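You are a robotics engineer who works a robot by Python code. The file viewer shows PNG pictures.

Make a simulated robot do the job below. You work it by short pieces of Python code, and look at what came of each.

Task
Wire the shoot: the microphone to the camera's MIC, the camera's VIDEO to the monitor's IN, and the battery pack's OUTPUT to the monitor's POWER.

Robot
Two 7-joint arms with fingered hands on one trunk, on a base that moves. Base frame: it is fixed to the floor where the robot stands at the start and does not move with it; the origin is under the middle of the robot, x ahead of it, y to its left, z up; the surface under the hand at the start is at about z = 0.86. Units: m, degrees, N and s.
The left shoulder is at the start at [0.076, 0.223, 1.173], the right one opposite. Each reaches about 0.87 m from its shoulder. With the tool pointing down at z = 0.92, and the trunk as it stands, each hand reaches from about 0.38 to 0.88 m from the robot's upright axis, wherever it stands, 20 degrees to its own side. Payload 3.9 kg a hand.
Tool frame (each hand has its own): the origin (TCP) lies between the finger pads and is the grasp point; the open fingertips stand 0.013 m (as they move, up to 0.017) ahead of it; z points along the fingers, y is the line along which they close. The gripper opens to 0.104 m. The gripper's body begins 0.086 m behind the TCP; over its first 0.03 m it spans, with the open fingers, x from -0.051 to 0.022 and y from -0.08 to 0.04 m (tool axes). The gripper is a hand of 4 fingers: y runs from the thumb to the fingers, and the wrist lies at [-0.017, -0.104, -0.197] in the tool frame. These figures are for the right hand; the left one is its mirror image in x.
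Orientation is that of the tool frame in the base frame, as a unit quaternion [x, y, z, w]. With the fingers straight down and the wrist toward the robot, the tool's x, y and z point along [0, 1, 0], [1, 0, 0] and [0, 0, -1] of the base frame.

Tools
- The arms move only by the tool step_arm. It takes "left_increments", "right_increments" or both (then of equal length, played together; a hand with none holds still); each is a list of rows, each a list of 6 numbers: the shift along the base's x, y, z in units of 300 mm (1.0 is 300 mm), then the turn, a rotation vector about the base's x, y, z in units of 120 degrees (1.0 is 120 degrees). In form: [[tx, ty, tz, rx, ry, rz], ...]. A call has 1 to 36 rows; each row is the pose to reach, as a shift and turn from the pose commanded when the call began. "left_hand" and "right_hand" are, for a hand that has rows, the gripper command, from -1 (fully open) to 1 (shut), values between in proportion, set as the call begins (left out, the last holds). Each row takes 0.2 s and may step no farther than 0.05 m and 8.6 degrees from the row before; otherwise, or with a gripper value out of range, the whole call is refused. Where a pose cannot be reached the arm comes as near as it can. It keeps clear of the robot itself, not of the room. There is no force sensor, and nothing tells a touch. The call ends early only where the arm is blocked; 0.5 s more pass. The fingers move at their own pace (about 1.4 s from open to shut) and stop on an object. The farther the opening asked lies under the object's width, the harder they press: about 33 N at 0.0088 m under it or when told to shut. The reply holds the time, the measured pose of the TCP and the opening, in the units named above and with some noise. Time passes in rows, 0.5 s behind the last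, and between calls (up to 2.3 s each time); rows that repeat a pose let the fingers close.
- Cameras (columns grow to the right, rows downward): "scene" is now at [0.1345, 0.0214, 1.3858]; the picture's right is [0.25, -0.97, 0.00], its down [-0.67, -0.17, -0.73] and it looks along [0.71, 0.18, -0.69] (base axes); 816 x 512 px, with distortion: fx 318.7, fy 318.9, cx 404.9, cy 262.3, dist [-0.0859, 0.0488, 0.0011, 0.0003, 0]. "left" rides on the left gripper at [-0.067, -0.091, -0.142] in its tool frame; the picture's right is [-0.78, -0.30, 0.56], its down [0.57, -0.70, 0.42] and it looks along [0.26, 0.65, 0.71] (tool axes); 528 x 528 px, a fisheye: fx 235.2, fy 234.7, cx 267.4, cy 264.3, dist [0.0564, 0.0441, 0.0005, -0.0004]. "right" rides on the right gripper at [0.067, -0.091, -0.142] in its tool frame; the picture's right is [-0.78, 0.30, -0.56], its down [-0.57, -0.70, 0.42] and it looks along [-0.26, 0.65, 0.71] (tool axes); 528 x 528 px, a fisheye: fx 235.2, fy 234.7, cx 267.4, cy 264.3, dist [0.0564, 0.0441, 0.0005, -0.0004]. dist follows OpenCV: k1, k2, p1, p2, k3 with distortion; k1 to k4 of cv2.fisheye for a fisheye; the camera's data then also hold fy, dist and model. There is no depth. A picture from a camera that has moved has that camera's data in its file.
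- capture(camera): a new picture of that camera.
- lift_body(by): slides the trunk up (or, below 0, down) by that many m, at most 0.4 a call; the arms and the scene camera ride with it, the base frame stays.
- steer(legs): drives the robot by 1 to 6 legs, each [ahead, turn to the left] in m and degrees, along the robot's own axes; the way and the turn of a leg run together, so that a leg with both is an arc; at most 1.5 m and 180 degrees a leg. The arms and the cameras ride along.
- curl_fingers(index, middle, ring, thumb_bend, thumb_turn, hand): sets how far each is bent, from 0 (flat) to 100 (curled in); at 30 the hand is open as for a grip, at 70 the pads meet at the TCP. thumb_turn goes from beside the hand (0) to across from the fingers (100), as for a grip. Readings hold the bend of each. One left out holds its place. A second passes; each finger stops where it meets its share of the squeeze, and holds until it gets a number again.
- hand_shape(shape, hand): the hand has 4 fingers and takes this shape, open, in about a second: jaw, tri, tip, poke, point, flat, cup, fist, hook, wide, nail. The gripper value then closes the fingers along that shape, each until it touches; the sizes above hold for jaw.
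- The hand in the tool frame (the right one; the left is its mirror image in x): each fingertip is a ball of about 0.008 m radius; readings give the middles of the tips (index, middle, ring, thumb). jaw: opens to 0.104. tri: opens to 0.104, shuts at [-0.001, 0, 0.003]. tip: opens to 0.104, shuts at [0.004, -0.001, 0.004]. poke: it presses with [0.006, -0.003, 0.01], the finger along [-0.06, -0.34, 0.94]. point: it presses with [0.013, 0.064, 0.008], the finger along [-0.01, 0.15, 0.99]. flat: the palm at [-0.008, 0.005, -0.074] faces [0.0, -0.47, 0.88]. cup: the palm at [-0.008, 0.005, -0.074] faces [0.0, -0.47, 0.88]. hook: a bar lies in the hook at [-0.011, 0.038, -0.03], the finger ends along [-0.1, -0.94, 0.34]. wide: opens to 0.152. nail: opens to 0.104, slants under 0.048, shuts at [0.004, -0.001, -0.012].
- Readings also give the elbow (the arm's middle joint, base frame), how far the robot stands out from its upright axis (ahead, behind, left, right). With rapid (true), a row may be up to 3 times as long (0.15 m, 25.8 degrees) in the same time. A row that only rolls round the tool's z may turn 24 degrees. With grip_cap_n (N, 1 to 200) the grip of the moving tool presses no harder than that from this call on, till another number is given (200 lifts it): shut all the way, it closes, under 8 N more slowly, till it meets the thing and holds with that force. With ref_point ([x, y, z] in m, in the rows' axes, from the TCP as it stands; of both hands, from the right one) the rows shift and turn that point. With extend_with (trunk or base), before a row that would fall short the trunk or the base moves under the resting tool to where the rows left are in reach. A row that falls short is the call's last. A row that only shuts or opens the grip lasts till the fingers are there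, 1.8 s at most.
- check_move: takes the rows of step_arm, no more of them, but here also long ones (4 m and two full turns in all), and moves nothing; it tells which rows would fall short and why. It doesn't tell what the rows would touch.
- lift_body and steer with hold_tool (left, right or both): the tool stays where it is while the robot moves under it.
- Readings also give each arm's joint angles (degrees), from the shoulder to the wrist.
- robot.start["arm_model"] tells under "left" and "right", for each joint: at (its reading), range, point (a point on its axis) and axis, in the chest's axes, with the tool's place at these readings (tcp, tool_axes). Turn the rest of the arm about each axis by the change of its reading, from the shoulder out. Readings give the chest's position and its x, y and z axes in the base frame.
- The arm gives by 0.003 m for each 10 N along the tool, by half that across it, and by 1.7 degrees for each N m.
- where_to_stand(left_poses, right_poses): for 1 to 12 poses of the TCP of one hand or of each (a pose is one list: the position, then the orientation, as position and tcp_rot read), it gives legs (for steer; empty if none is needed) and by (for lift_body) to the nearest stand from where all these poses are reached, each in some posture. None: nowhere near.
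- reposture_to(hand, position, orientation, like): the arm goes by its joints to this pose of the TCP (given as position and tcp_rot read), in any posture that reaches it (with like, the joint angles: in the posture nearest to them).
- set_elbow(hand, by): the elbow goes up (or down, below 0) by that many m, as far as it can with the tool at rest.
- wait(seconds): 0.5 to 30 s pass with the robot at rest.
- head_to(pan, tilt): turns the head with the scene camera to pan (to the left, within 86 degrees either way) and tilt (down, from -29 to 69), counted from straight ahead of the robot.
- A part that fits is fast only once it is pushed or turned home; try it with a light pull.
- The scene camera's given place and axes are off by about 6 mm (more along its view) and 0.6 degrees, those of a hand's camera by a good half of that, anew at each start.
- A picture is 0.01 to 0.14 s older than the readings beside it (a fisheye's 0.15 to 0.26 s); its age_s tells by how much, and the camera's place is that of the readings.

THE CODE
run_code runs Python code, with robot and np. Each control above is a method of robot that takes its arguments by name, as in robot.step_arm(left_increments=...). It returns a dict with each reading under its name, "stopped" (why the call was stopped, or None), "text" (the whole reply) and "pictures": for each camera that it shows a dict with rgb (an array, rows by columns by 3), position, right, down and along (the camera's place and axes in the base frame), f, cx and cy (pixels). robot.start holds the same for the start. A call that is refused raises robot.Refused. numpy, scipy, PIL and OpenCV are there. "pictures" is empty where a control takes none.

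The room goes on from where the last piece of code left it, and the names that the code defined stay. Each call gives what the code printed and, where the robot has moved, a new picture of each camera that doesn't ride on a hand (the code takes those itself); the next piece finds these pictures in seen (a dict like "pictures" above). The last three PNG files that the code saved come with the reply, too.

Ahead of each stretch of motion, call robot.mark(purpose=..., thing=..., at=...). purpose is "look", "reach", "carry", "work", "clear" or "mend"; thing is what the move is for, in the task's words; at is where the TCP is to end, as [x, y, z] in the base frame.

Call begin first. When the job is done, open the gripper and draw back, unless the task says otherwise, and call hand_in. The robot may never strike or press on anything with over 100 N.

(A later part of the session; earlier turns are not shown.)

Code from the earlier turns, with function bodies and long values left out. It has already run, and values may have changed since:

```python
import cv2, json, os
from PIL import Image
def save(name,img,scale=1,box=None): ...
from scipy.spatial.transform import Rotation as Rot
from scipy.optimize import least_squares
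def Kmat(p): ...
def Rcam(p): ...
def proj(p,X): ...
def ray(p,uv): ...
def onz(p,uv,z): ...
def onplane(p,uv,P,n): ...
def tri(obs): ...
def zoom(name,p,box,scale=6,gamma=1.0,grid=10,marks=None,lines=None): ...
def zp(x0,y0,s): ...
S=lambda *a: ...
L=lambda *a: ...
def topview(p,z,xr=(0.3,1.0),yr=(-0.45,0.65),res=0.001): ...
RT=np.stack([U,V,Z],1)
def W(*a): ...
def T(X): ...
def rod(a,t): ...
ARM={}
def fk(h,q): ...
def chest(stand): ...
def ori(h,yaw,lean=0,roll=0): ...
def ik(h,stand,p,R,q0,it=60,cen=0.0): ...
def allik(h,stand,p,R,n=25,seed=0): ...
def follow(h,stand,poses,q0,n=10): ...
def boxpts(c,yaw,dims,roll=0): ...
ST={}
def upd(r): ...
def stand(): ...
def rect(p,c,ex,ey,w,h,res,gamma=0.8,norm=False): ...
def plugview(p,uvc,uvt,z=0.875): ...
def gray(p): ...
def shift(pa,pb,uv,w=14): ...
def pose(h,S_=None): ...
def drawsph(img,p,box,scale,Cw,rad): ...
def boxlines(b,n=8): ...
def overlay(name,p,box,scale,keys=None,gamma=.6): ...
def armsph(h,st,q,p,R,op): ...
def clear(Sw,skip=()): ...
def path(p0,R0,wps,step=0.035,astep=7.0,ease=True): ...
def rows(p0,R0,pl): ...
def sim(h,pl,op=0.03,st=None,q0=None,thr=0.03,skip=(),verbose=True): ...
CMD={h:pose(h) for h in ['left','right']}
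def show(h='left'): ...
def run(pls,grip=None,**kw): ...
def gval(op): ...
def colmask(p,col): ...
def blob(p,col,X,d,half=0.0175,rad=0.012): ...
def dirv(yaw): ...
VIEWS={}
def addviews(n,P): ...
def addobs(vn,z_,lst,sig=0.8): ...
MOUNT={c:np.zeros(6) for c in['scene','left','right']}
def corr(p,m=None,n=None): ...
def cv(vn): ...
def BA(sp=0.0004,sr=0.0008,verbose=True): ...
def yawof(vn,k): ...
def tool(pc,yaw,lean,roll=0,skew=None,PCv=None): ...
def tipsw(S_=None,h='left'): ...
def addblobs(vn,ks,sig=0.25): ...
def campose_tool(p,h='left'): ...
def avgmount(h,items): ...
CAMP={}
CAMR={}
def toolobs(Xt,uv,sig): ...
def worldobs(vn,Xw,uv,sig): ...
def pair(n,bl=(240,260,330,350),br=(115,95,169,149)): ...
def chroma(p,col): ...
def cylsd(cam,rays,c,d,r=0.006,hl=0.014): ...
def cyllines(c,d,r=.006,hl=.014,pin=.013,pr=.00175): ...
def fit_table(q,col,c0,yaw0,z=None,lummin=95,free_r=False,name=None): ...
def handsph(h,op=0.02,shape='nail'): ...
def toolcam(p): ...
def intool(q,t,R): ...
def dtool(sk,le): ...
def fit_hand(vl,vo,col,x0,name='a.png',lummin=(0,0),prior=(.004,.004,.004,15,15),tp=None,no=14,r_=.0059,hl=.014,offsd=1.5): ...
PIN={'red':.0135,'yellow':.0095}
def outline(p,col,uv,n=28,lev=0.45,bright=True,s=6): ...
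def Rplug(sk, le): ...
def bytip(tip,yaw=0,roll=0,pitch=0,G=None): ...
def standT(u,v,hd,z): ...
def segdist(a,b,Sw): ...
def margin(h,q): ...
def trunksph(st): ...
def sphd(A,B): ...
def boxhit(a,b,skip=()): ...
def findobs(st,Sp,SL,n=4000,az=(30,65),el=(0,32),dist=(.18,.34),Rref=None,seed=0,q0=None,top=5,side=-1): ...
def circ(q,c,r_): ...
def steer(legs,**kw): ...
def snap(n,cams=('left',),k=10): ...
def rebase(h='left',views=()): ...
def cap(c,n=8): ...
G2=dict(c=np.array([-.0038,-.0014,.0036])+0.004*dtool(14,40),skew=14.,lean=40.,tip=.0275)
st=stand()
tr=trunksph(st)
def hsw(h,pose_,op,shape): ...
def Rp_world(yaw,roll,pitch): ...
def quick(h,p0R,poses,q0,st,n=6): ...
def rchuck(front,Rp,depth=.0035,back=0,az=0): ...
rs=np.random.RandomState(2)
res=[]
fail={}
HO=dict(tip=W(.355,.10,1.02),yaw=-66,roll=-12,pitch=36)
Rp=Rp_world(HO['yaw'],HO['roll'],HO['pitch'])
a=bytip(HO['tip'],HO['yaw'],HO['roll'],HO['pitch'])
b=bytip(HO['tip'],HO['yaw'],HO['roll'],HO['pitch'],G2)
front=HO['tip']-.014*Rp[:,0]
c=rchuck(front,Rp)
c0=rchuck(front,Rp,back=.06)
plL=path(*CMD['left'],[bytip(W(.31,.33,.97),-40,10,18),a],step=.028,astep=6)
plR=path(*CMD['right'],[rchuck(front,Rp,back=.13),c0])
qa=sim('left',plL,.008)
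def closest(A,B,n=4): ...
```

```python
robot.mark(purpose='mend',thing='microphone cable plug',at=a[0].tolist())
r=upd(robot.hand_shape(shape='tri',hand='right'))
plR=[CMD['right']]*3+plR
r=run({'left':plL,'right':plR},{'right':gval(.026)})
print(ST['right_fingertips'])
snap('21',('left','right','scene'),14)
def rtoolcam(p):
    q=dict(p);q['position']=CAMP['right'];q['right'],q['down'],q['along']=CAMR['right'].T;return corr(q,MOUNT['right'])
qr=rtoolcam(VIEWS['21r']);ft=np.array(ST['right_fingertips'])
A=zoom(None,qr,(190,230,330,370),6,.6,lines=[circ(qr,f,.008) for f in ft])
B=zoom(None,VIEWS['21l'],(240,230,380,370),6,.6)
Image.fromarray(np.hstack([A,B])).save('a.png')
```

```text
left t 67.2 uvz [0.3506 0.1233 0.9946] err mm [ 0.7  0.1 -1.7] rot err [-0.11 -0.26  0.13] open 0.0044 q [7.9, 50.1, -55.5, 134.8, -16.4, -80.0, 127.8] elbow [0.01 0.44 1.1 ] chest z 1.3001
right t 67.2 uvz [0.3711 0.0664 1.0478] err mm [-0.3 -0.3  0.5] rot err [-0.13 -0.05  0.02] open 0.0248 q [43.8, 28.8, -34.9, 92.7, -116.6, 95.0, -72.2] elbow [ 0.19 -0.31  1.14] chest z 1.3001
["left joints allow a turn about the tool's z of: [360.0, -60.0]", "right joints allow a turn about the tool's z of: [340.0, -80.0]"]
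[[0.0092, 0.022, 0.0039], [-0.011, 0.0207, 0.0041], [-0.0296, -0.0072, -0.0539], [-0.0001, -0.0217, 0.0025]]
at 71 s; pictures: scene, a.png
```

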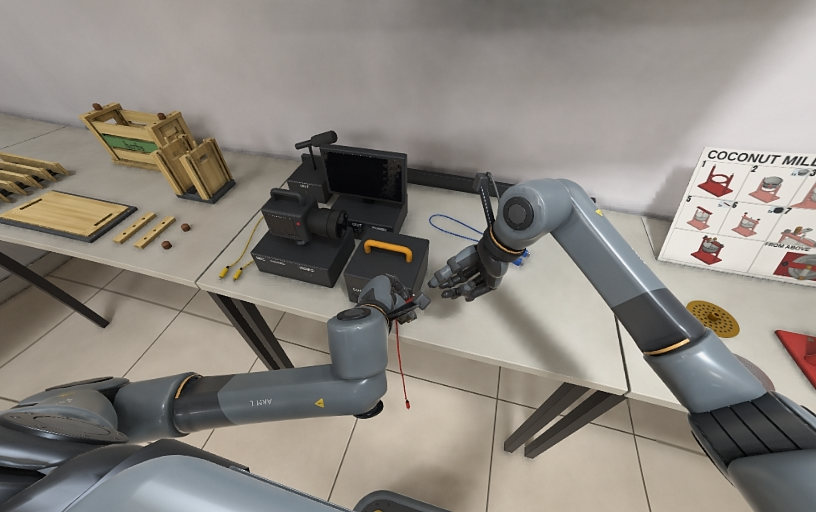

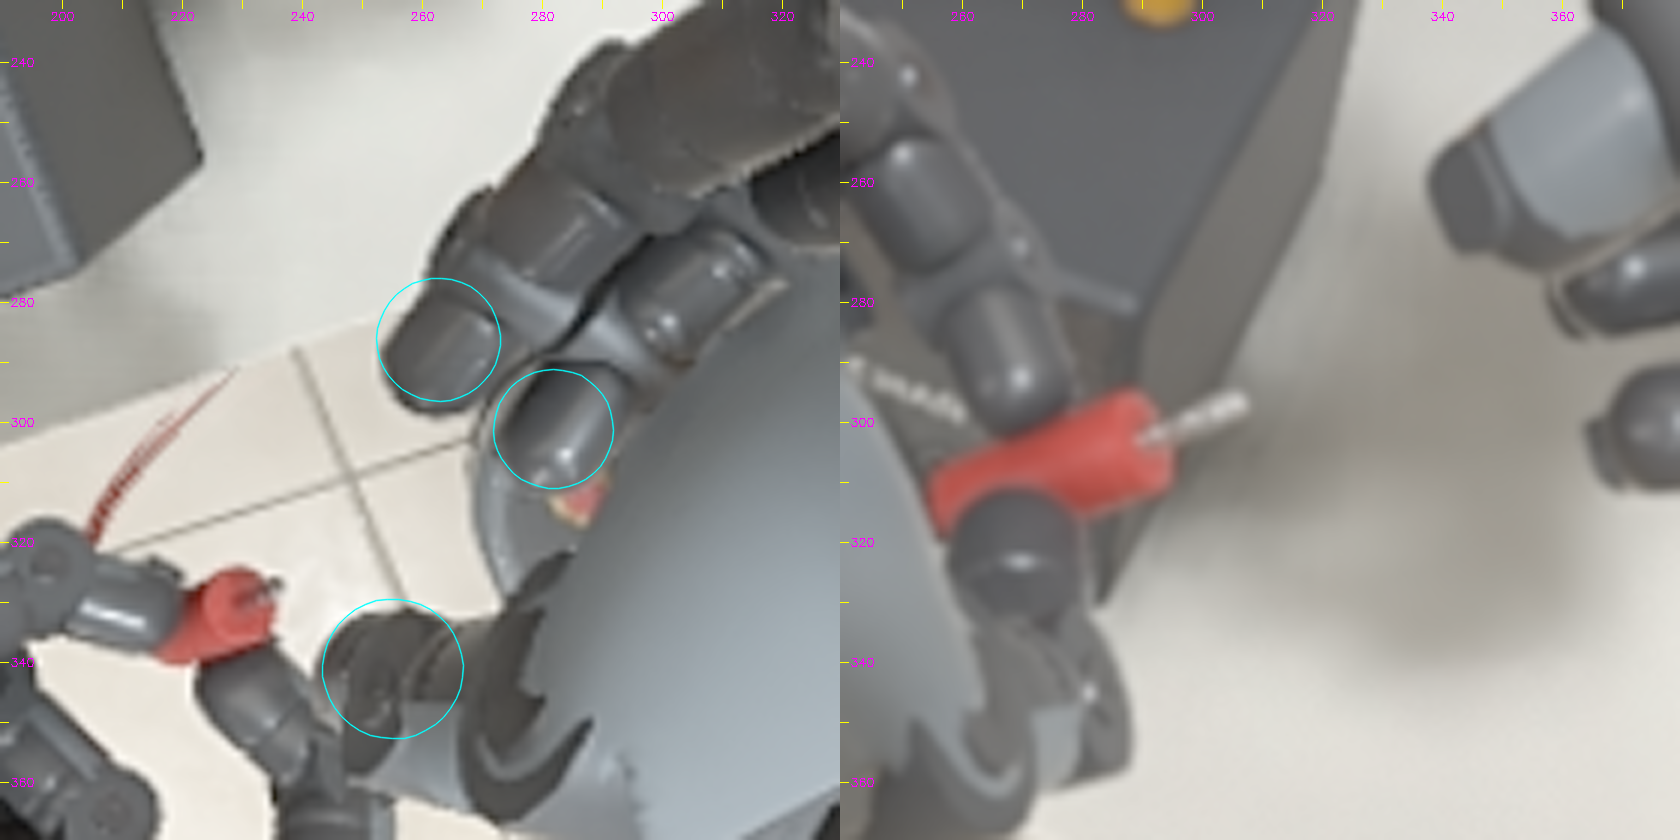

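```python
def best(h,vn):
    V_=VIEWS[vn];c=V_['CMD'][h];r_=pose(h,V_['ST']);k=campose_tool(V_,h)
    return (c[0]+r_[0]+k[0])/3,Rot.from_matrix([c[1],r_[1],k[1]]).mean().as_matrix()
def handcam(vn):
    h={'l':'left','r':'right'}[vn[-1]];t,R=best(h,vn);q=dict(VIEWS[vn]);q['position']=t+R@CAMP[h];q['right'],q['down'],q['along']=(R@CAMR[h]).T;return corr(q)
def fit_hand(vl,vo,col,x0,name='a.png',lummin=(0,0),prior=(.004,.004,.004,15,15),no=14,r_=.00595,hl=.0135,offsd=1.5,pts=()):
    ql=toolcam(VIEWS[vl]);t,R=best('left',vl);qs=[ql]+[intool(handcam(v) if v[-1]=='r' else corr(VIEWS[v]),t,R) for v in vo];data=[]
    x0=np.array(x0,float)
    for i,q in enumerate(qs):
        P,nr,lum=outline(q,col,proj(q,x0[:3])[0],n=30 if i==0 else no);k=lum>lummin[min(i,1)]
        k&=np.abs(cylsd(q['position'],ray(q,P),x0[:3],dtool(*x0[3:5])))<.007;data.append(P[k])
    def f(x):
        d=dtool(x[3],x[4]);r=[(x[:5]-x0)/prior]
        for i,(q,P) in enumerate(zip(qs,data)):
            off=x[3+2*i:5+2*i] if i else 0
            r.append(cylsd(q['position'],ray(q,P+off),x[:3],d,r_,hl)/(1.5e-4 if i==0 else 2e-4))
        r.append(x[5:]/offsd)
        for i,s,uv in pts:
            off=x[3+2*i:5+2*i] if i else 0;r+= [(proj(qs[i],x[:3]+s*d)[0]-off-uv)/.4]*4
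        return np.concatenate(r)
    x=np.r_[x0,np.zeros(2*len(vo))]
    for fs in(10,3,1): x=least_squares(f,x,loss='cauchy',f_scale=fs,x_scale=[1e-3]*3+[1]*(len(x)-3)).x
    print('c',np.round(x[:3],4),'skew %.1f lean %.1f'%(x[3],x[4]),'off',np.round(x[5:],1))
    ims=[]
    for i,(q,P) in enumerate(zip(qs,data)):
        off=x[3+2*i:5+2*i] if i else 0;u,v=(proj(q,x[:3])[0]-off).astype(int);n=40 if i==0 else (20 if no<20 else 40);s=800//(2*n)
        img=zoom(None,q,(u-n+5,v-n*3//4,u+n+5,v+n*3//4),s,.7,lines=[proj(q,l)-off for l in cyllines(x[:3],dtool(x[3],x[4]),hl=hl,pin=PIN[col])])
        for a in P: cv2.circle(img,(int((a[0]-u+n-5+.5)*s),int((a[1]-v+n*3//4+.5)*s)),1,(0,255,0),-1)
        ims.append(img)
    if name: Image.fromarray(np.hstack(ims)).save(name)
    return x[:5]
x=fit_hand('21l',['21r'],'red',[-.004,-.0048,-.0065,15,-1.5],lummin=(85,90),no=16,offsd=1.0)
tl,Rl=best('left','21l');tr_,Rr=best('right','21r')
fl=np.array(ST['left_fingertips'])@Rl.T+tl;fr=np.array(ST['right_fingertips'])@Rr.T+tr_
qr=handcam('21r');ql=handcam('21l')
A=zoom(None,qr,(190,305,260,375),10,.6,lines=[circ(qr,fl[i],.008) for i in(0,3)])
B=zoom(None,ql,(325,245,395,315),10,.6,lines=[circ(ql,fr[i],.008) for i in(0,1,3)])
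Image.fromarray(np.hstack([A,B])).save('b.png')
d=Rl@dtool(x[3],x[4]);fw=tl+Rl@x[:3]+.0135*d;print('front in right tool',Rr.T@(fw-tr_),Rr.T@d)
```

```text
c [-0.0046 -0.0052 -0.0085] skew 15.1 lean -2.3 off [1.5 2.4]
front in right tool [-0.00148182 -0.00063169  0.06001571] [ 0.00291245 -0.0155013  -0.99987561]
at 71 s; pictures: a.png, b.png
```

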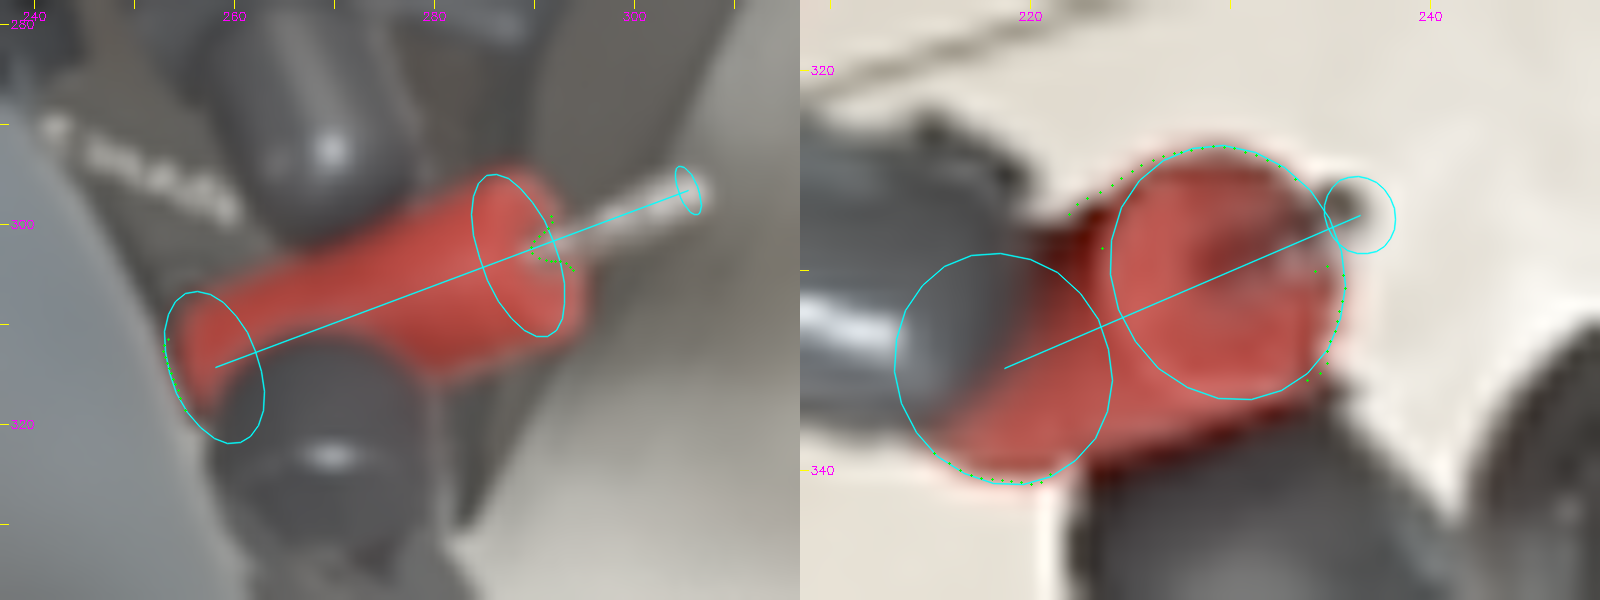

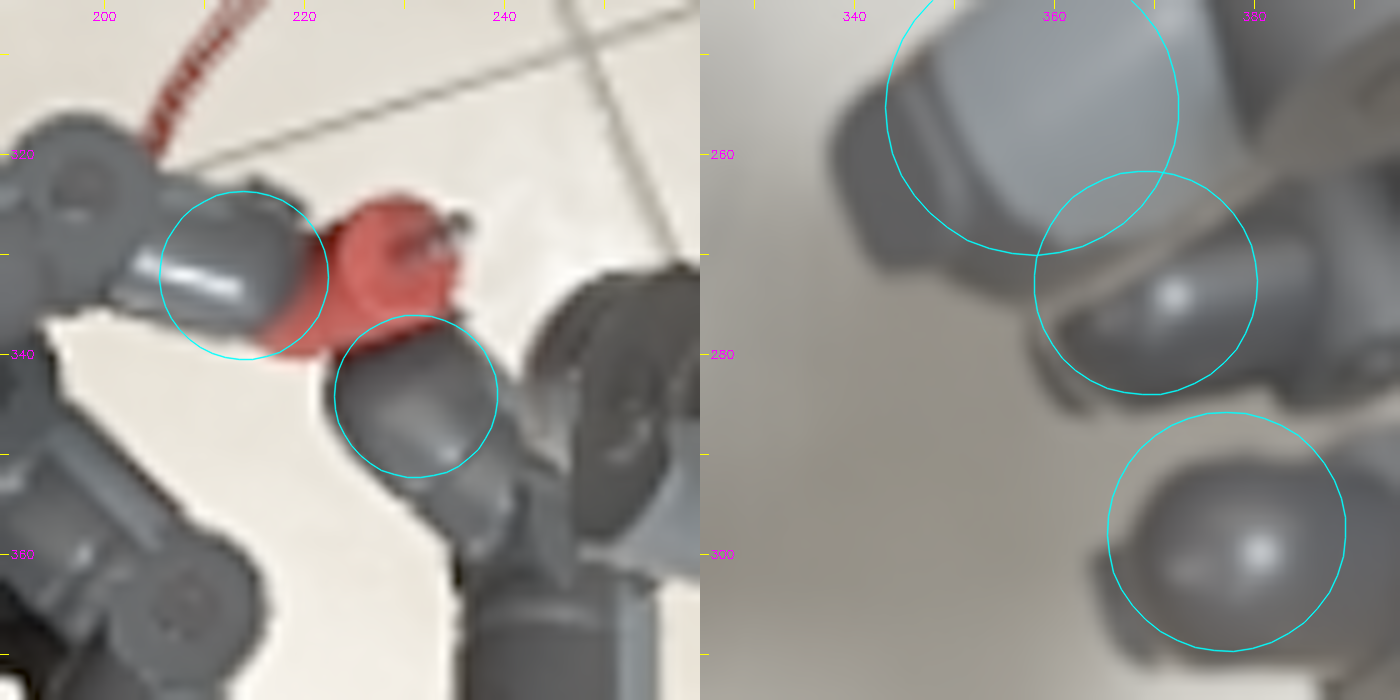

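```python
def jac(q,X): return np.stack([(proj(q,X+1e-3*e)[0]-proj(q,X)[0])/1e-3 for e in np.eye(3)],1)
Jl=jac(ql,fr[1]);Jr=-jac(qr,fl[0]);dl=np.linalg.lstsq(np.vstack([Jl,Jr]),np.array([.5,3.,-1.5,-2.]),rcond=None)
print(np.round(T(dl[0])*1e3,1),dl[1],np.round(Rr.T@dl[0]*1e3,1))
fw=tl+Rl@np.array([-.0046,-.0052,-.0075])+(.0135+.001)*d
cur=Rr.T@(fw-tr_-dl[0]);want=np.array([-.0015,0,.0035-.003]);print(cur)
mv=Rr@(cur-want)
p,R=CMD['right'];pl=path(p,R,[(p+mv-Rr[:,2]*.02,R),(p+mv,R)],step=.016)
r=run({'right':pl});snap('22',('left','right'),10)
def both(n,bl=(245,260,335,350),br=(215,265,305,355),name='a.png',g=.6):
    A=zoom(None,VIEWS[n+'l'],bl,810//(bl[3]-bl[1]),g);B=zoom(None,VIEWS[n+'r'],br,810//(br[3]-br[1]),g);h=min(len(A),len(B));Image.fromarray(np.hstack([A[:h],B[:h]])).save(name)
both('22')
```

```text
[-2.4 -0.7  0.1] [0.03142364] [-2.4 -0.8  0.3]
[0.00085963 0.0011198  0.05873433]
right t 74.5 uvz [0.3545 0.1115 1.0117] err mm [-0.2  1.  -0.8] rot err [-0.13 -0.05  0.02] open 0.0248 q [42.9, 23.1, -39.6, 90.2, -121.7, 91.0, -69.7] elbow [ 0.18 -0.28  1.12] chest z 1.3028
["right joints allow a turn about the tool's z of: [270.0, -80.0]"]
at 76 s; pictures: scene, a.png
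```

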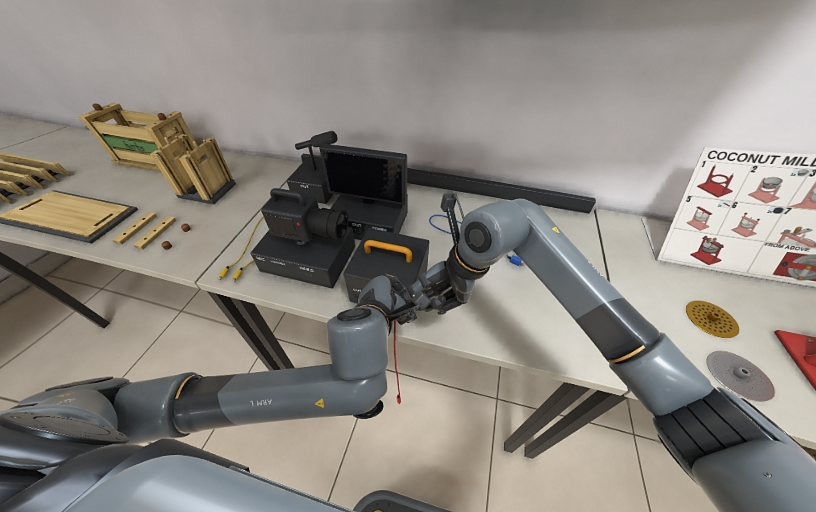

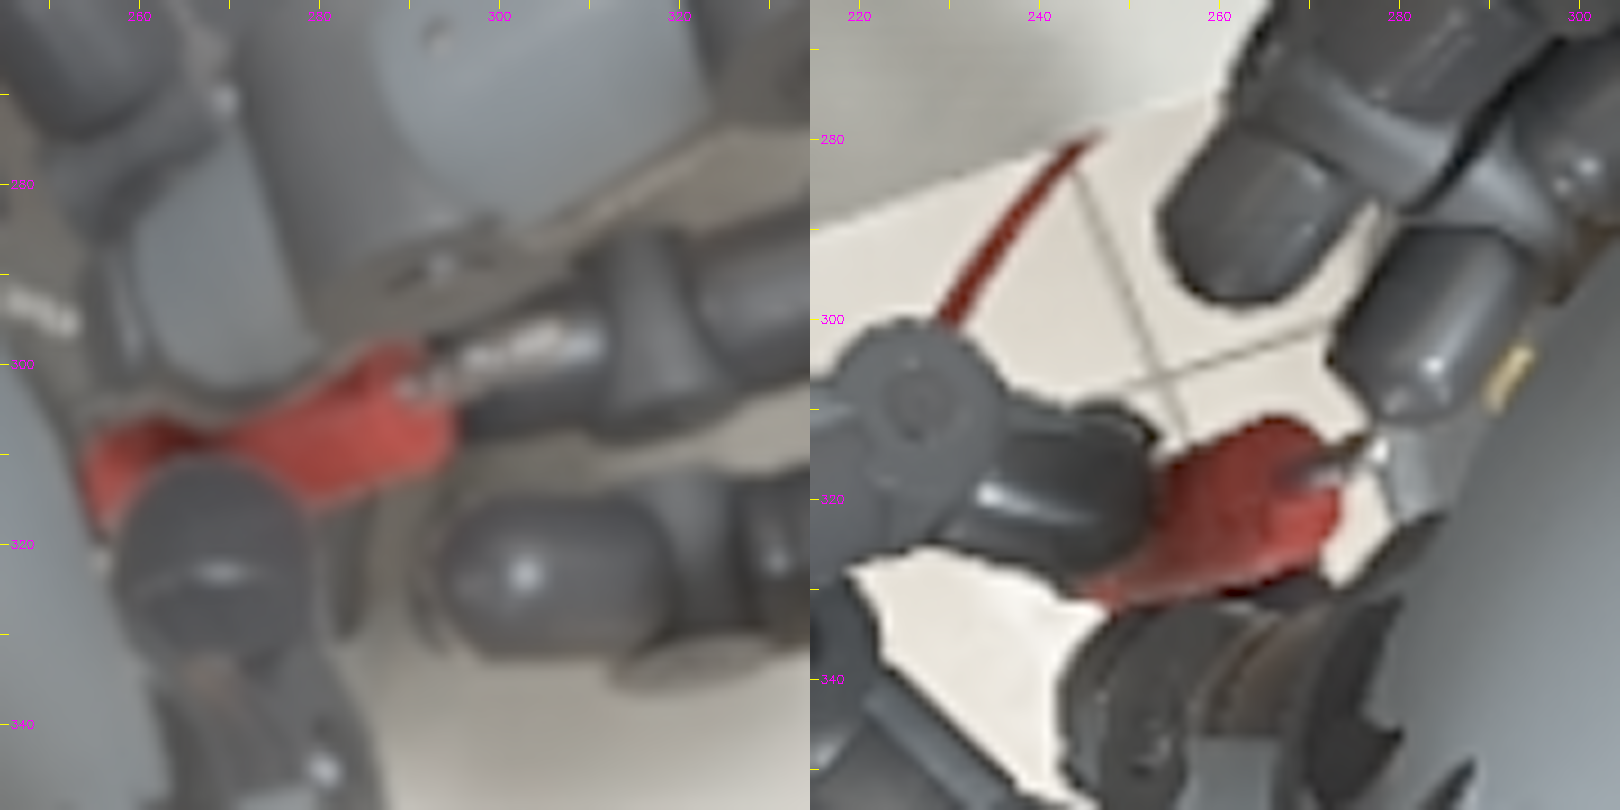

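```python
tl,Rl=best('left','22l');tr_,Rr=best('right','22r');qr=handcam('22r');ql=handcam('22l')
d=Rl@dtool(15.1,-2.3);fw=tl+Rl@np.array([-.0046,-.0052,-.0075])+.0145*d
fr=np.array(ST['right_fingertips'])@Rr.T+tr_
print('front pred L',proj(ql,fw),'R',proj(qr,fw),'mid tip L',proj(ql,fr[1]),'thumb L',proj(ql,fr[3]))
e=np.r_[np.array([302.3,323.7])-proj(ql,fr[1])[0],np.array([266.3,318.2])-proj(qr,fw)[0]]
dl=np.linalg.lstsq(np.vstack([jac(ql,fr[1]),-jac(qr,fw)]),e,rcond=None);print(e,dl[1])
print('front in right tool',np.round(Rr.T@(fw-tr_-dl[0])*1e3,1))
```

```text
front pred L [[290.37199209 302.96768772]] R [[269.7309505  317.54513662]] mid tip L [[301.34711125 321.60775372]] thumb L [[269.93541398 289.96052732]]
[ 0.95288875  2.09224628 -3.4309505   0.65486338] [1.06301541]
front in right tool [-1.7 -2.3  0.3]
at 76 s; pictures: none, as the robot has not moved
```

```python
p,R=CMD['right'];t_=(p+R@np.array([0,-.0015,.0004]),R)
r=run({'right':[t_]*3},{'right':1},grip_cap_n=15);print(ST['right_fingertips'],ST['left_fingertips'],ST['left_opening'])
snap('23',('left','right'),10);both('23')
```

```text
right t 79.0 uvz [0.3537 0.112  1.0128] err mm [-0.3  0.6 -0.7] rot err [-0.21 -0.15  0.11] open 0.0023 q [43.0, 23.1, -39.6, 90.4, -121.7, 91.1, -69.4] elbow [ 0.18 -0.28  1.12] chest z 1.3027
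["right joints allow a turn about the tool's z of: [270.0, -80.0]"]
[[0.0079, 0.0094, 0.005], [-0.0105, 0.0093, 0.0053], [-0.0296, -0.0072, -0.0539], [-0.0001, -0.0122, 0.0025]] [[-0.0072, 0.0076, -0.0118], [0.0111, -0.0021, -0.0565], [0.0294, -0.0041, -0.0651], [-0.0002, -0.0139, -0.0131]] 0.0045
at 80 s; pictures: scene, a.png
```

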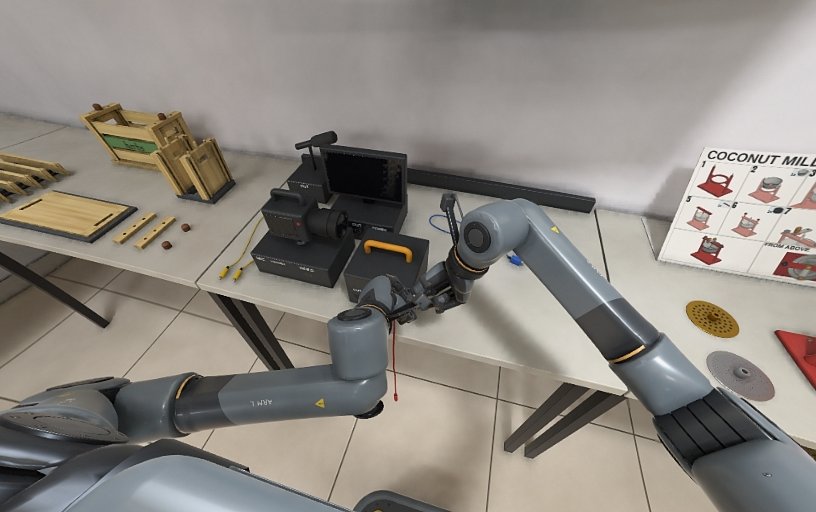

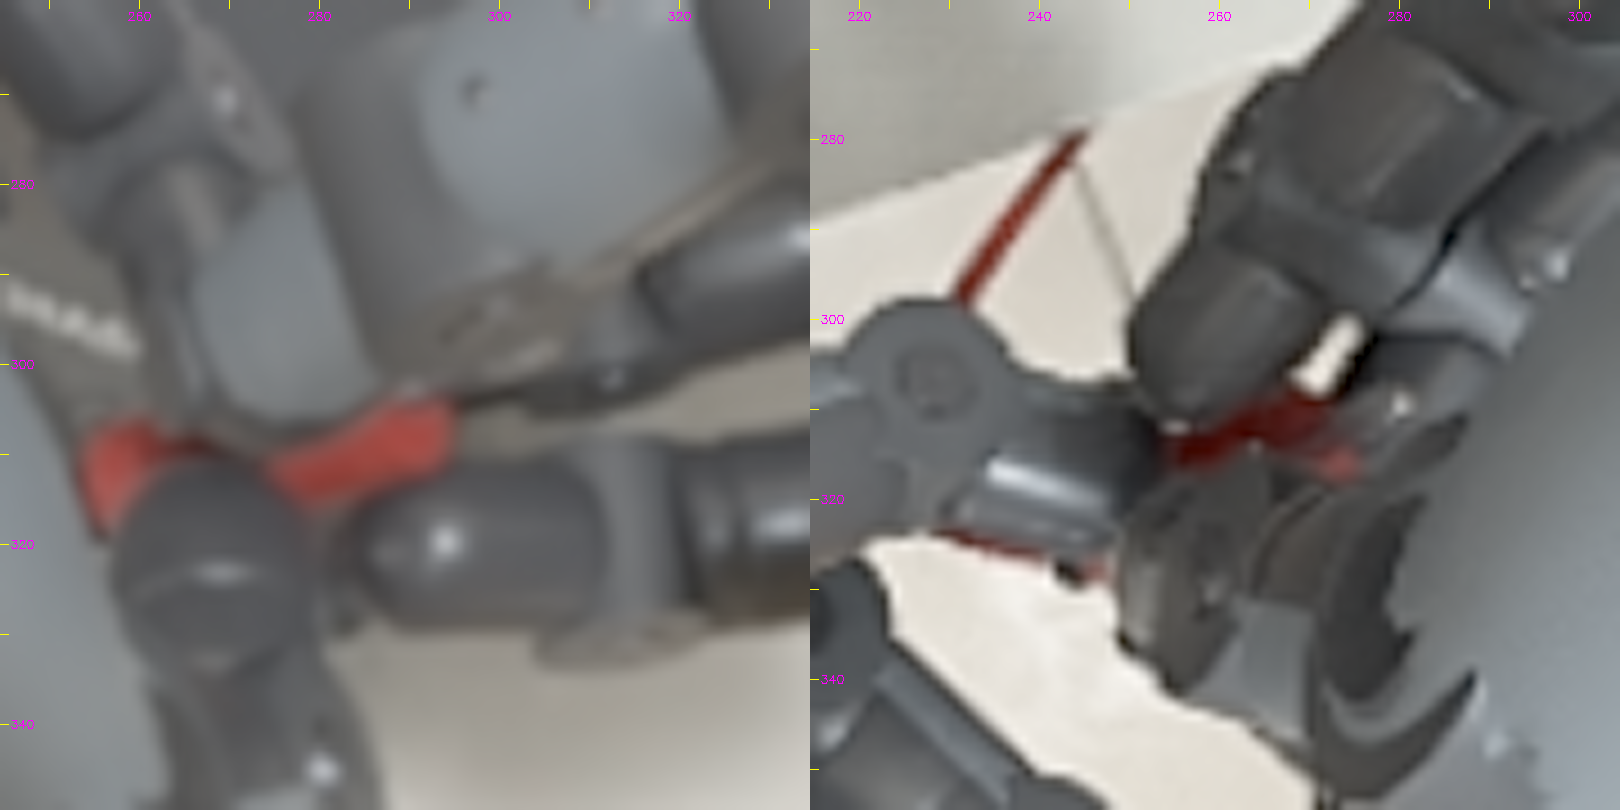

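```python
tl,Rl=best('left','23l')
Rp=Rl@Rplug(15.1,-2.3);fw=tl+Rl@np.array([-.0046,-.0052,-.0075])+.0145*Rp[:,0]
def byframe(tip,Rp,G):
    Rt=Rplug(G['skew'],G['lean']);R=Rp@Rt.T;return tip-R@(G['c']+G['tip']*Rt[:,0]),R
b=byframe(fw+.014*Rp[:,0],Rp,G2)
pl=[CMD['left']]*2+path(*CMD['left'],[(CMD['left'][0]-CMD['left'][1][:,2]*.008,CMD['left'][1]),b],step=.012,astep=7)
sim('left',pl,.024)
rp=CMD['right'];print(min(closest(hsw('left',p_,.024,'nail'),hsw('right',rp,.006,'jaw')[:12],1)[0][2] for p_ in pl))
r=run({'left':pl},{'left':gval(.024)})
snap('24',('left','right'),4);print(ST['right_fingertips']);both('24',name='b.png')
if ST['right_fingertips'][3][1]<-.0105:
    r=upd(robot.hand_shape(shape='tip',hand='left'))
    r=run({'left':[CMD['left']]},{'left':gval(.026)});print(ST['left_fingertips'],ST['right_fingertips'])
    snap('25',('left','right'),12);both('25')
```

```text
left rows 11 ikerr 0.0001 q [-30.  25. -25. 119. -47.  -6. 143.] elbow [-0.18  0.33  1.06] {}
4.1
left t 85.9 uvz [0.3443 0.1239 0.9994] err mm [ 0.5 -2.7  0.7] rot err [ 0.32 -0.12  0.2 ] open 0.0243 q [-28.5, 27.6, -24.9, 117.3, -59.7, -6.5, 158.7] elbow [-0.17  0.35  1.06] chest z 1.3023
["left joints allow a turn about the tool's z of: [30.0, -130.0]"]
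[[0.0075, 0.0089, 0.0041], [-0.0106, 0.0091, 0.004], [-0.03, -0.0052, -0.064], [-0.0004, -0.0105, 0.0036]]
at 86 s; pictures: scene, b.png
```

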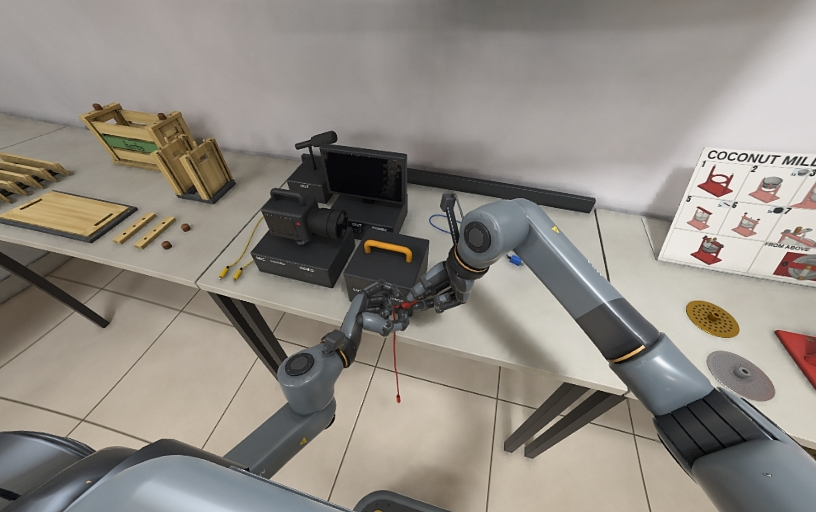

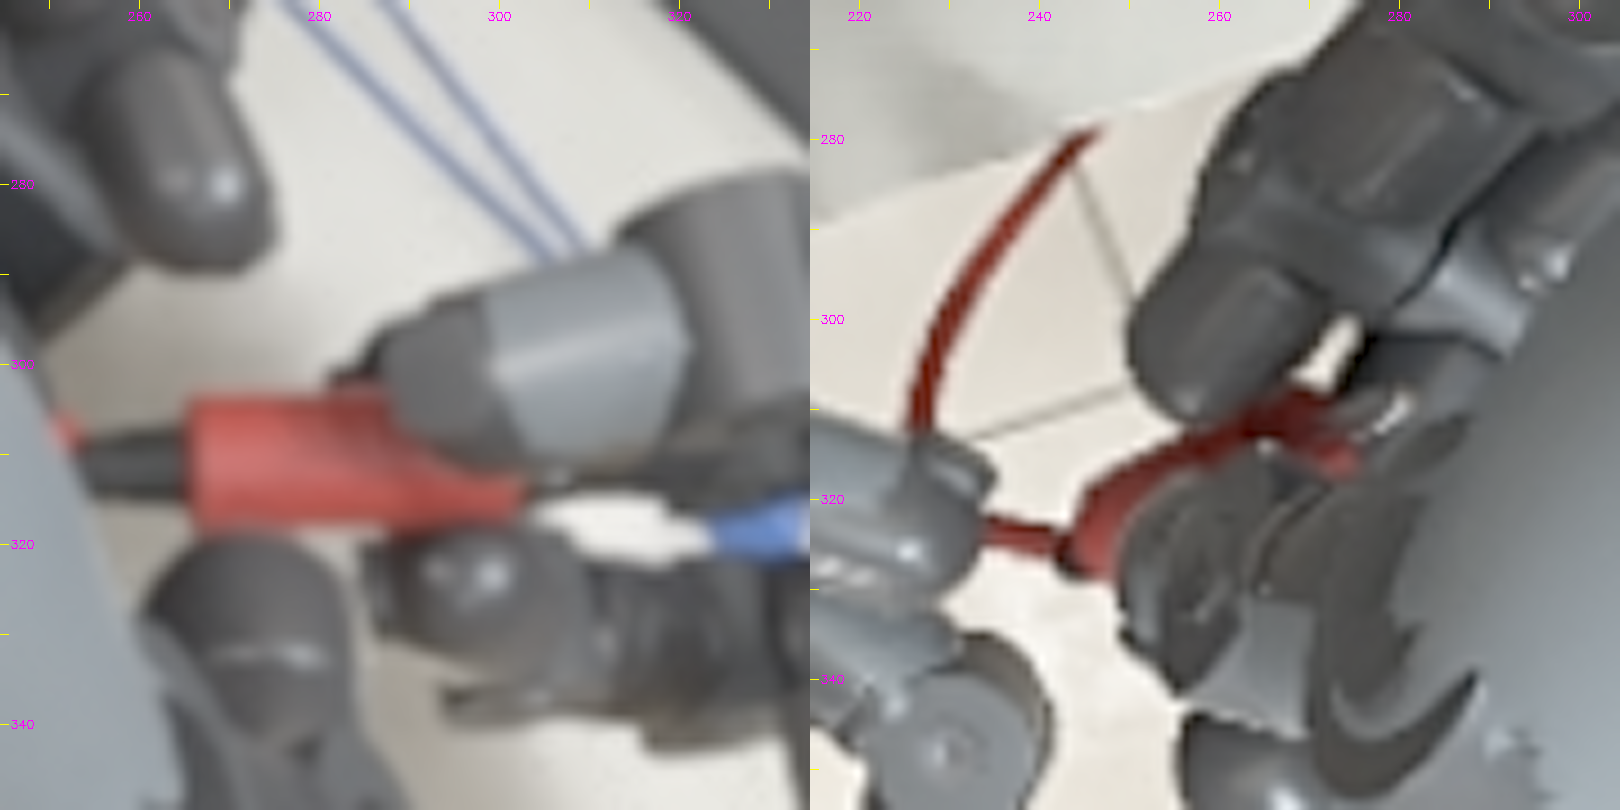

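```python
r=upd(robot.hand_shape(shape='tip',hand='left'))
r=run({'left':[CMD['left']]},{'left':gval(.024)});print(ST['left_fingertips'],ST['right_fingertips'])
snap('25',('left','right','scene'),12);both('25',name='b.png')
x=fit_hand('25l',['25r'],'red',list(G2['c'])+[14,40],lummin=(100,100),no=22,offsd=3,prior=(.002,.002,.002,4,4))
zoom('c.png',VIEWS['25s'],(370,275,440,335),12,.6)
```

```text
left t 89.8 uvz [0.3445 0.1241 0.9991] err mm [ 0.8 -2.4  0.4] rot err [ 0.26 -0.09  0.27] open 0.0233 q [-28.5, 27.5, -24.9, 117.3, -59.7, -6.5, 158.6] elbow [-0.17  0.35  1.06] chest z 1.3023
["left joints allow a turn about the tool's z of: [30.0, -130.0]"]
[[-0.0082, 0.0173, 0.004], [0.0107, -0.0028, -0.0457], [0.031, -0.0067, -0.0538], [0.0002, -0.0213, 0.0032]] [[0.0075, 0.0089, 0.0041], [-0.0106, 0.0091, 0.004], [-0.0303, -0.004, -0.0636], [-0.0004, -0.0105, 0.0036]]
c [-0.0079 -0.0034  0.0055] skew 14.6 lean 36.8 off [ 8.3 -0.5]
at 90 s; pictures: scene, b.png, a.png, c.png
```

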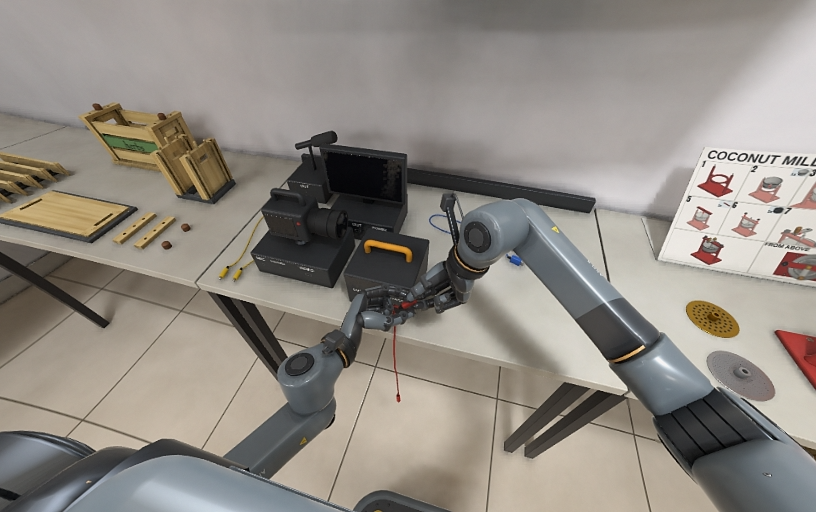

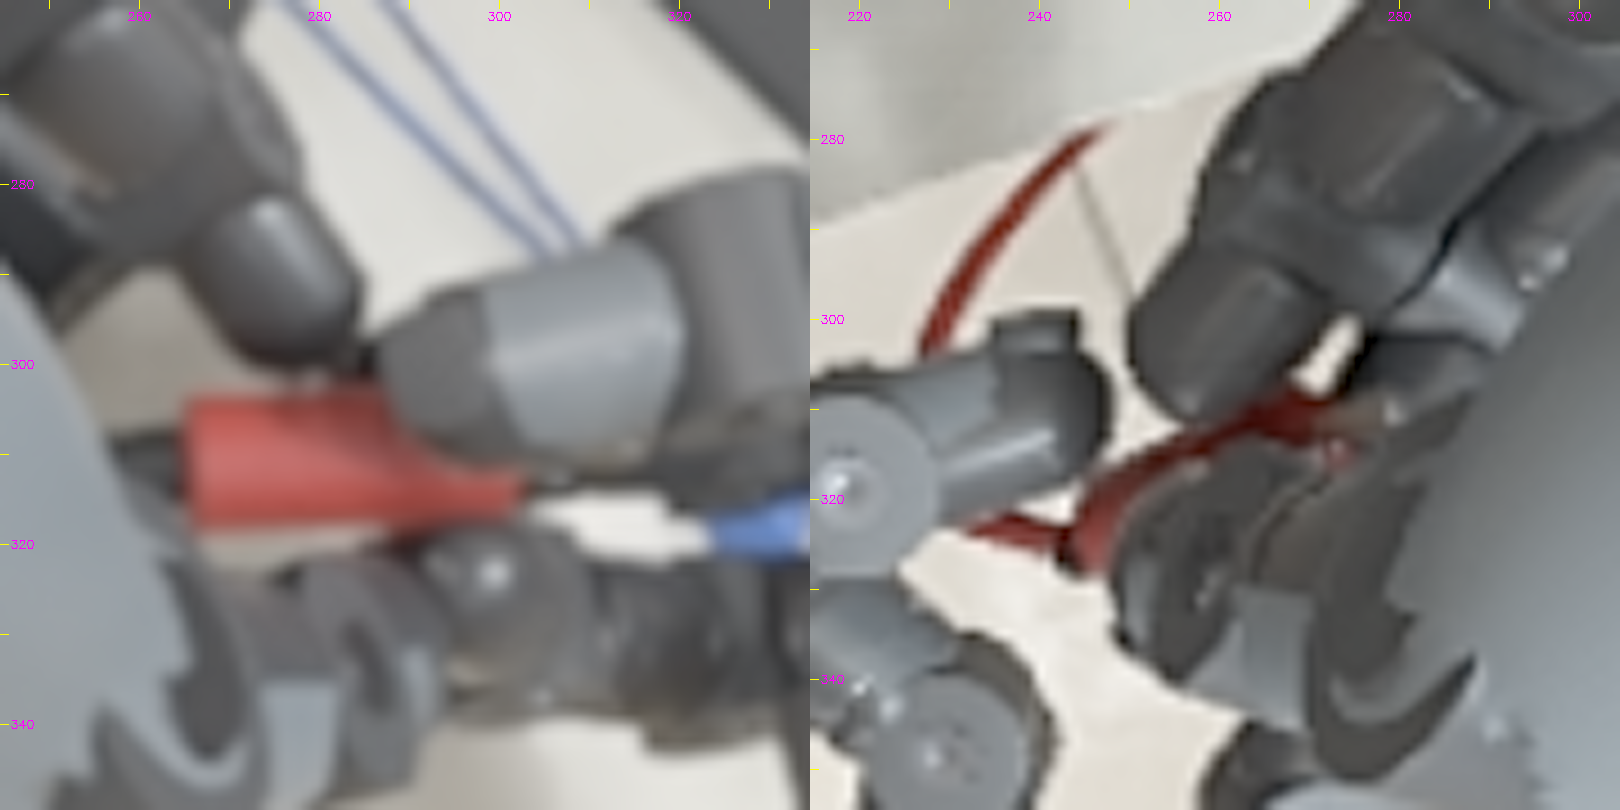

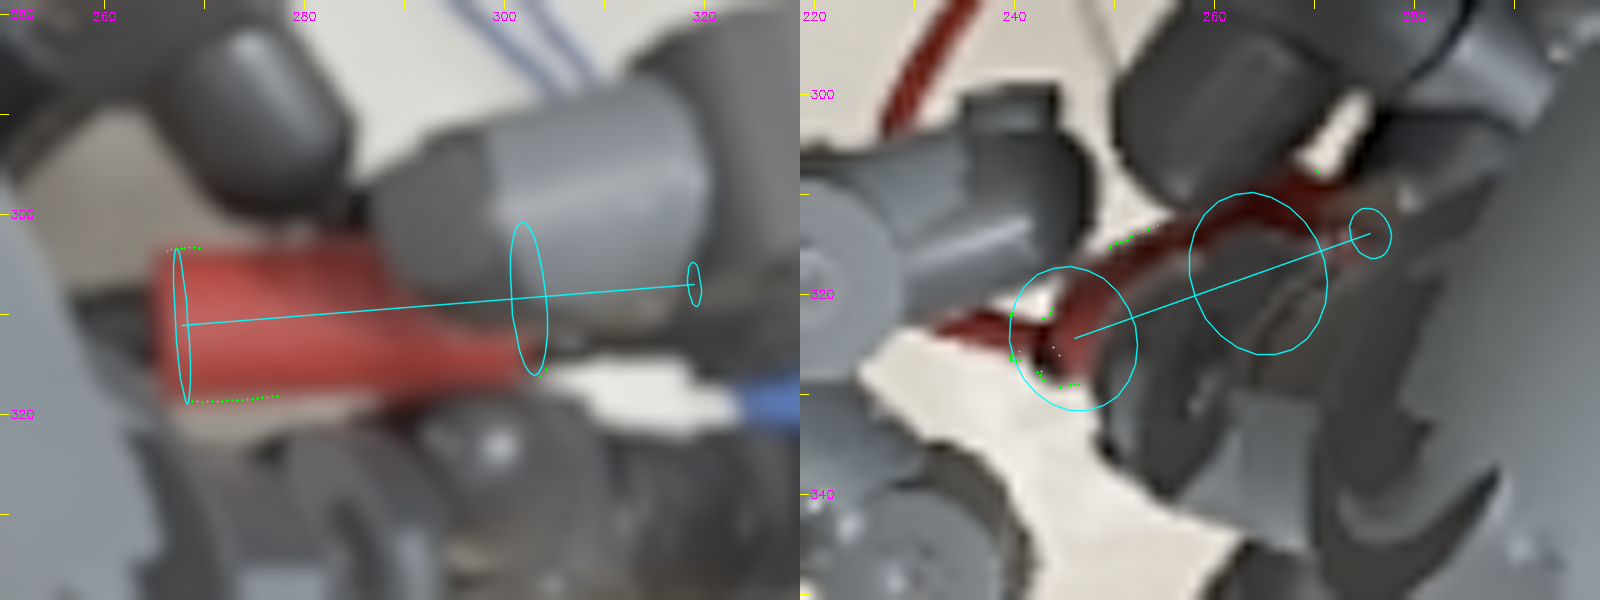

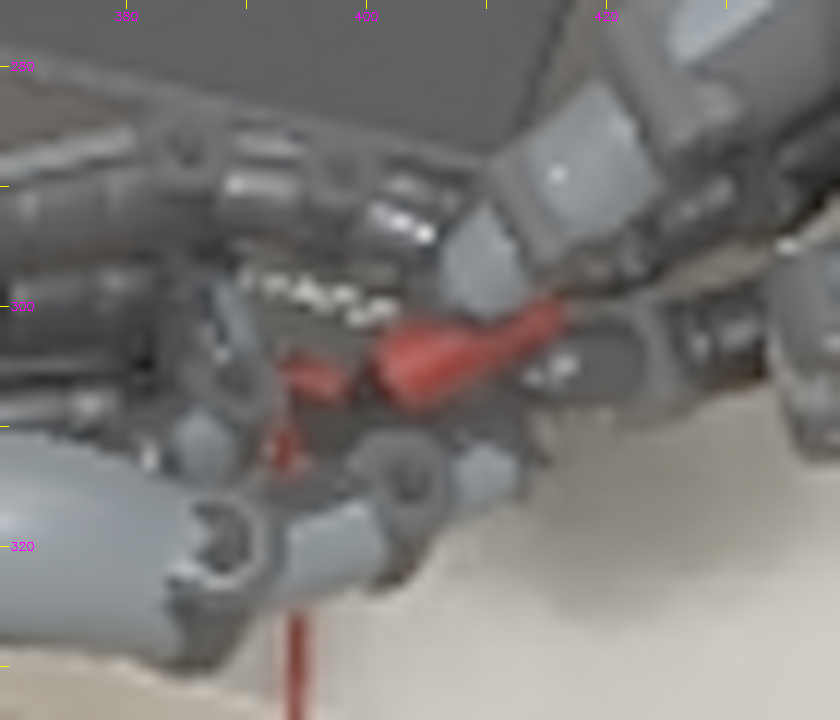

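```python
tl,Rl=best('left','25l');tr_,Rr=best('right','25r');ql=toolcam(VIEWS['25l']);qr0=intool(handcam('25r'),tl,Rl)
fl=np.array(ST['left_fingertips']);fr=(np.array(ST['right_fingertips'])@Rr.T+tr_-tl)@Rl;ch=Rl.T@(Rr@np.array([-.0015,.0008,.0038])+tr_-tl)
EL=np.array([(268,303.4),(273,303.2),(285,302.5),(268,318.6),(274,318.4),(280,318.1),(265.2,307),(265.4,315),(302.8,314),(302.8,316)])
ER=np.array([(249,315.4),(253,313.3),(258,311.0),(266,307.3),(244.3,321),(245.5,318.3),(246,328.6)])
def f(x):
    d=dtool(x[3],x[4]);q=dict(qr0);q['position']=qr0['position']+x[5:8];w=ch+x[5:8]-x[:3]
    return np.r_[cylsd(ql['position'],ray(ql,EL),x[:3],d,.00595,.0135)/3e-4,cylsd(q['position'],ray(q,ER),x[:3],d,.00595,.0135)/5e-4,
      (proj(q,fl[0])[0]-[239.5,311.7])/1.0,(proj(ql,fr[1]+x[5:8])[0]-[300.5,326.5])/1.2,(w-(w@d)*d)/8e-4,x[5:8]/.002]
s=least_squares(f,np.r_[G2['c'],14,40,0,0,0],x_scale=[1e-3]*3+[1,1]+[1e-3]*3);x=s.x
print(np.round(x[:3]*1e3,1),np.round(x[3:5],1),np.round(x[5:]*1e3,1),np.round(s.fun,1),np.round(np.sqrt(np.diag(np.linalg.inv(s.jac.T@s.jac)))[:3]*1e3,1))
Rt=Rplug(x[3],x[4]);print('tips in plug frame (mm; x front)',np.round((fl[[0,3]]-x[:3])@Rt*1e3,1),'pinch centre',np.round((np.array([-.0038,-.0014,.0036])-x[:3])@Rt*1e3,1))
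```

```text
[-6.  -1.9  7.5] [14.1 41.8] [-0.9 -1.5  3.7] [-0.3 -0.2  0.4 -0.3 -0.1 -0.   1.2  1.5  0.8  2.2  0.8  0.7  0.1 -0.4
 -0.6 -0.3  0.  -4.1 -2.2 -3.  -3.2 -0.8  1.  -0.6 -0.4 -0.8  1.8] [0.3 0.3 0.6]
tips in plug frame (mm; x front) [[ -4.2  19.2   0.9]
 [ -3.8 -20.3   2.4]] pinch centre [-4.3 -0.   1.4]
at 90 s; pictures: none, as the robot has not moved
```

```python
p,R=CMD['left'];t_=(p-R@Rt[:,2]*.0017,R)
r=run({'left':[t_]})
r=run({'left':[t_]*2},{'left':1},grip_cap_n=25);print(ST['left_fingertips'],ST['right_fingertips'])
snap('26',('left','right'),8);both('26')
```

```text
left t 90.4 uvz [0.3456 0.1261 0.996 ] err mm [ 1.1  0.2 -1.3] rot err [ 0.26 -0.09  0.27] open 0.0246 q [-28.8, 26.3, -24.7, 117.0, -58.2, -5.9, 156.1] elbow [-0.17  0.34  1.06] chest z 1.3027
["left joints allow a turn about the tool's z of: [360.0, -130.0]"]
left t 92.3 uvz [0.3452 0.1264 0.9962] err mm [ 0.7  0.5 -1.1] rot err [ 0.27 -0.11  0.5 ] open 0.0062 q [-28.8, 26.3, -24.7, 117.0, -58.2, -6.1, 156.2] elbow [-0.17  0.34  1.06] chest z 1.3027
["left joints allow a turn about the tool's z of: [360.0, -130.0]"]
[[-0.0082, 0.0102, 0.0057], [0.011, -0.003, -0.0489], [0.0299, -0.0071, -0.0559], [0.0015, -0.0117, 0.002]] [[0.0081, 0.0087, 0.0037], [-0.0106, 0.0091, 0.004], [-0.0303, -0.004, -0.0636], [-0.0011, -0.0088, 0.0028]]
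at 93 s; pictures: scene, a.png
```

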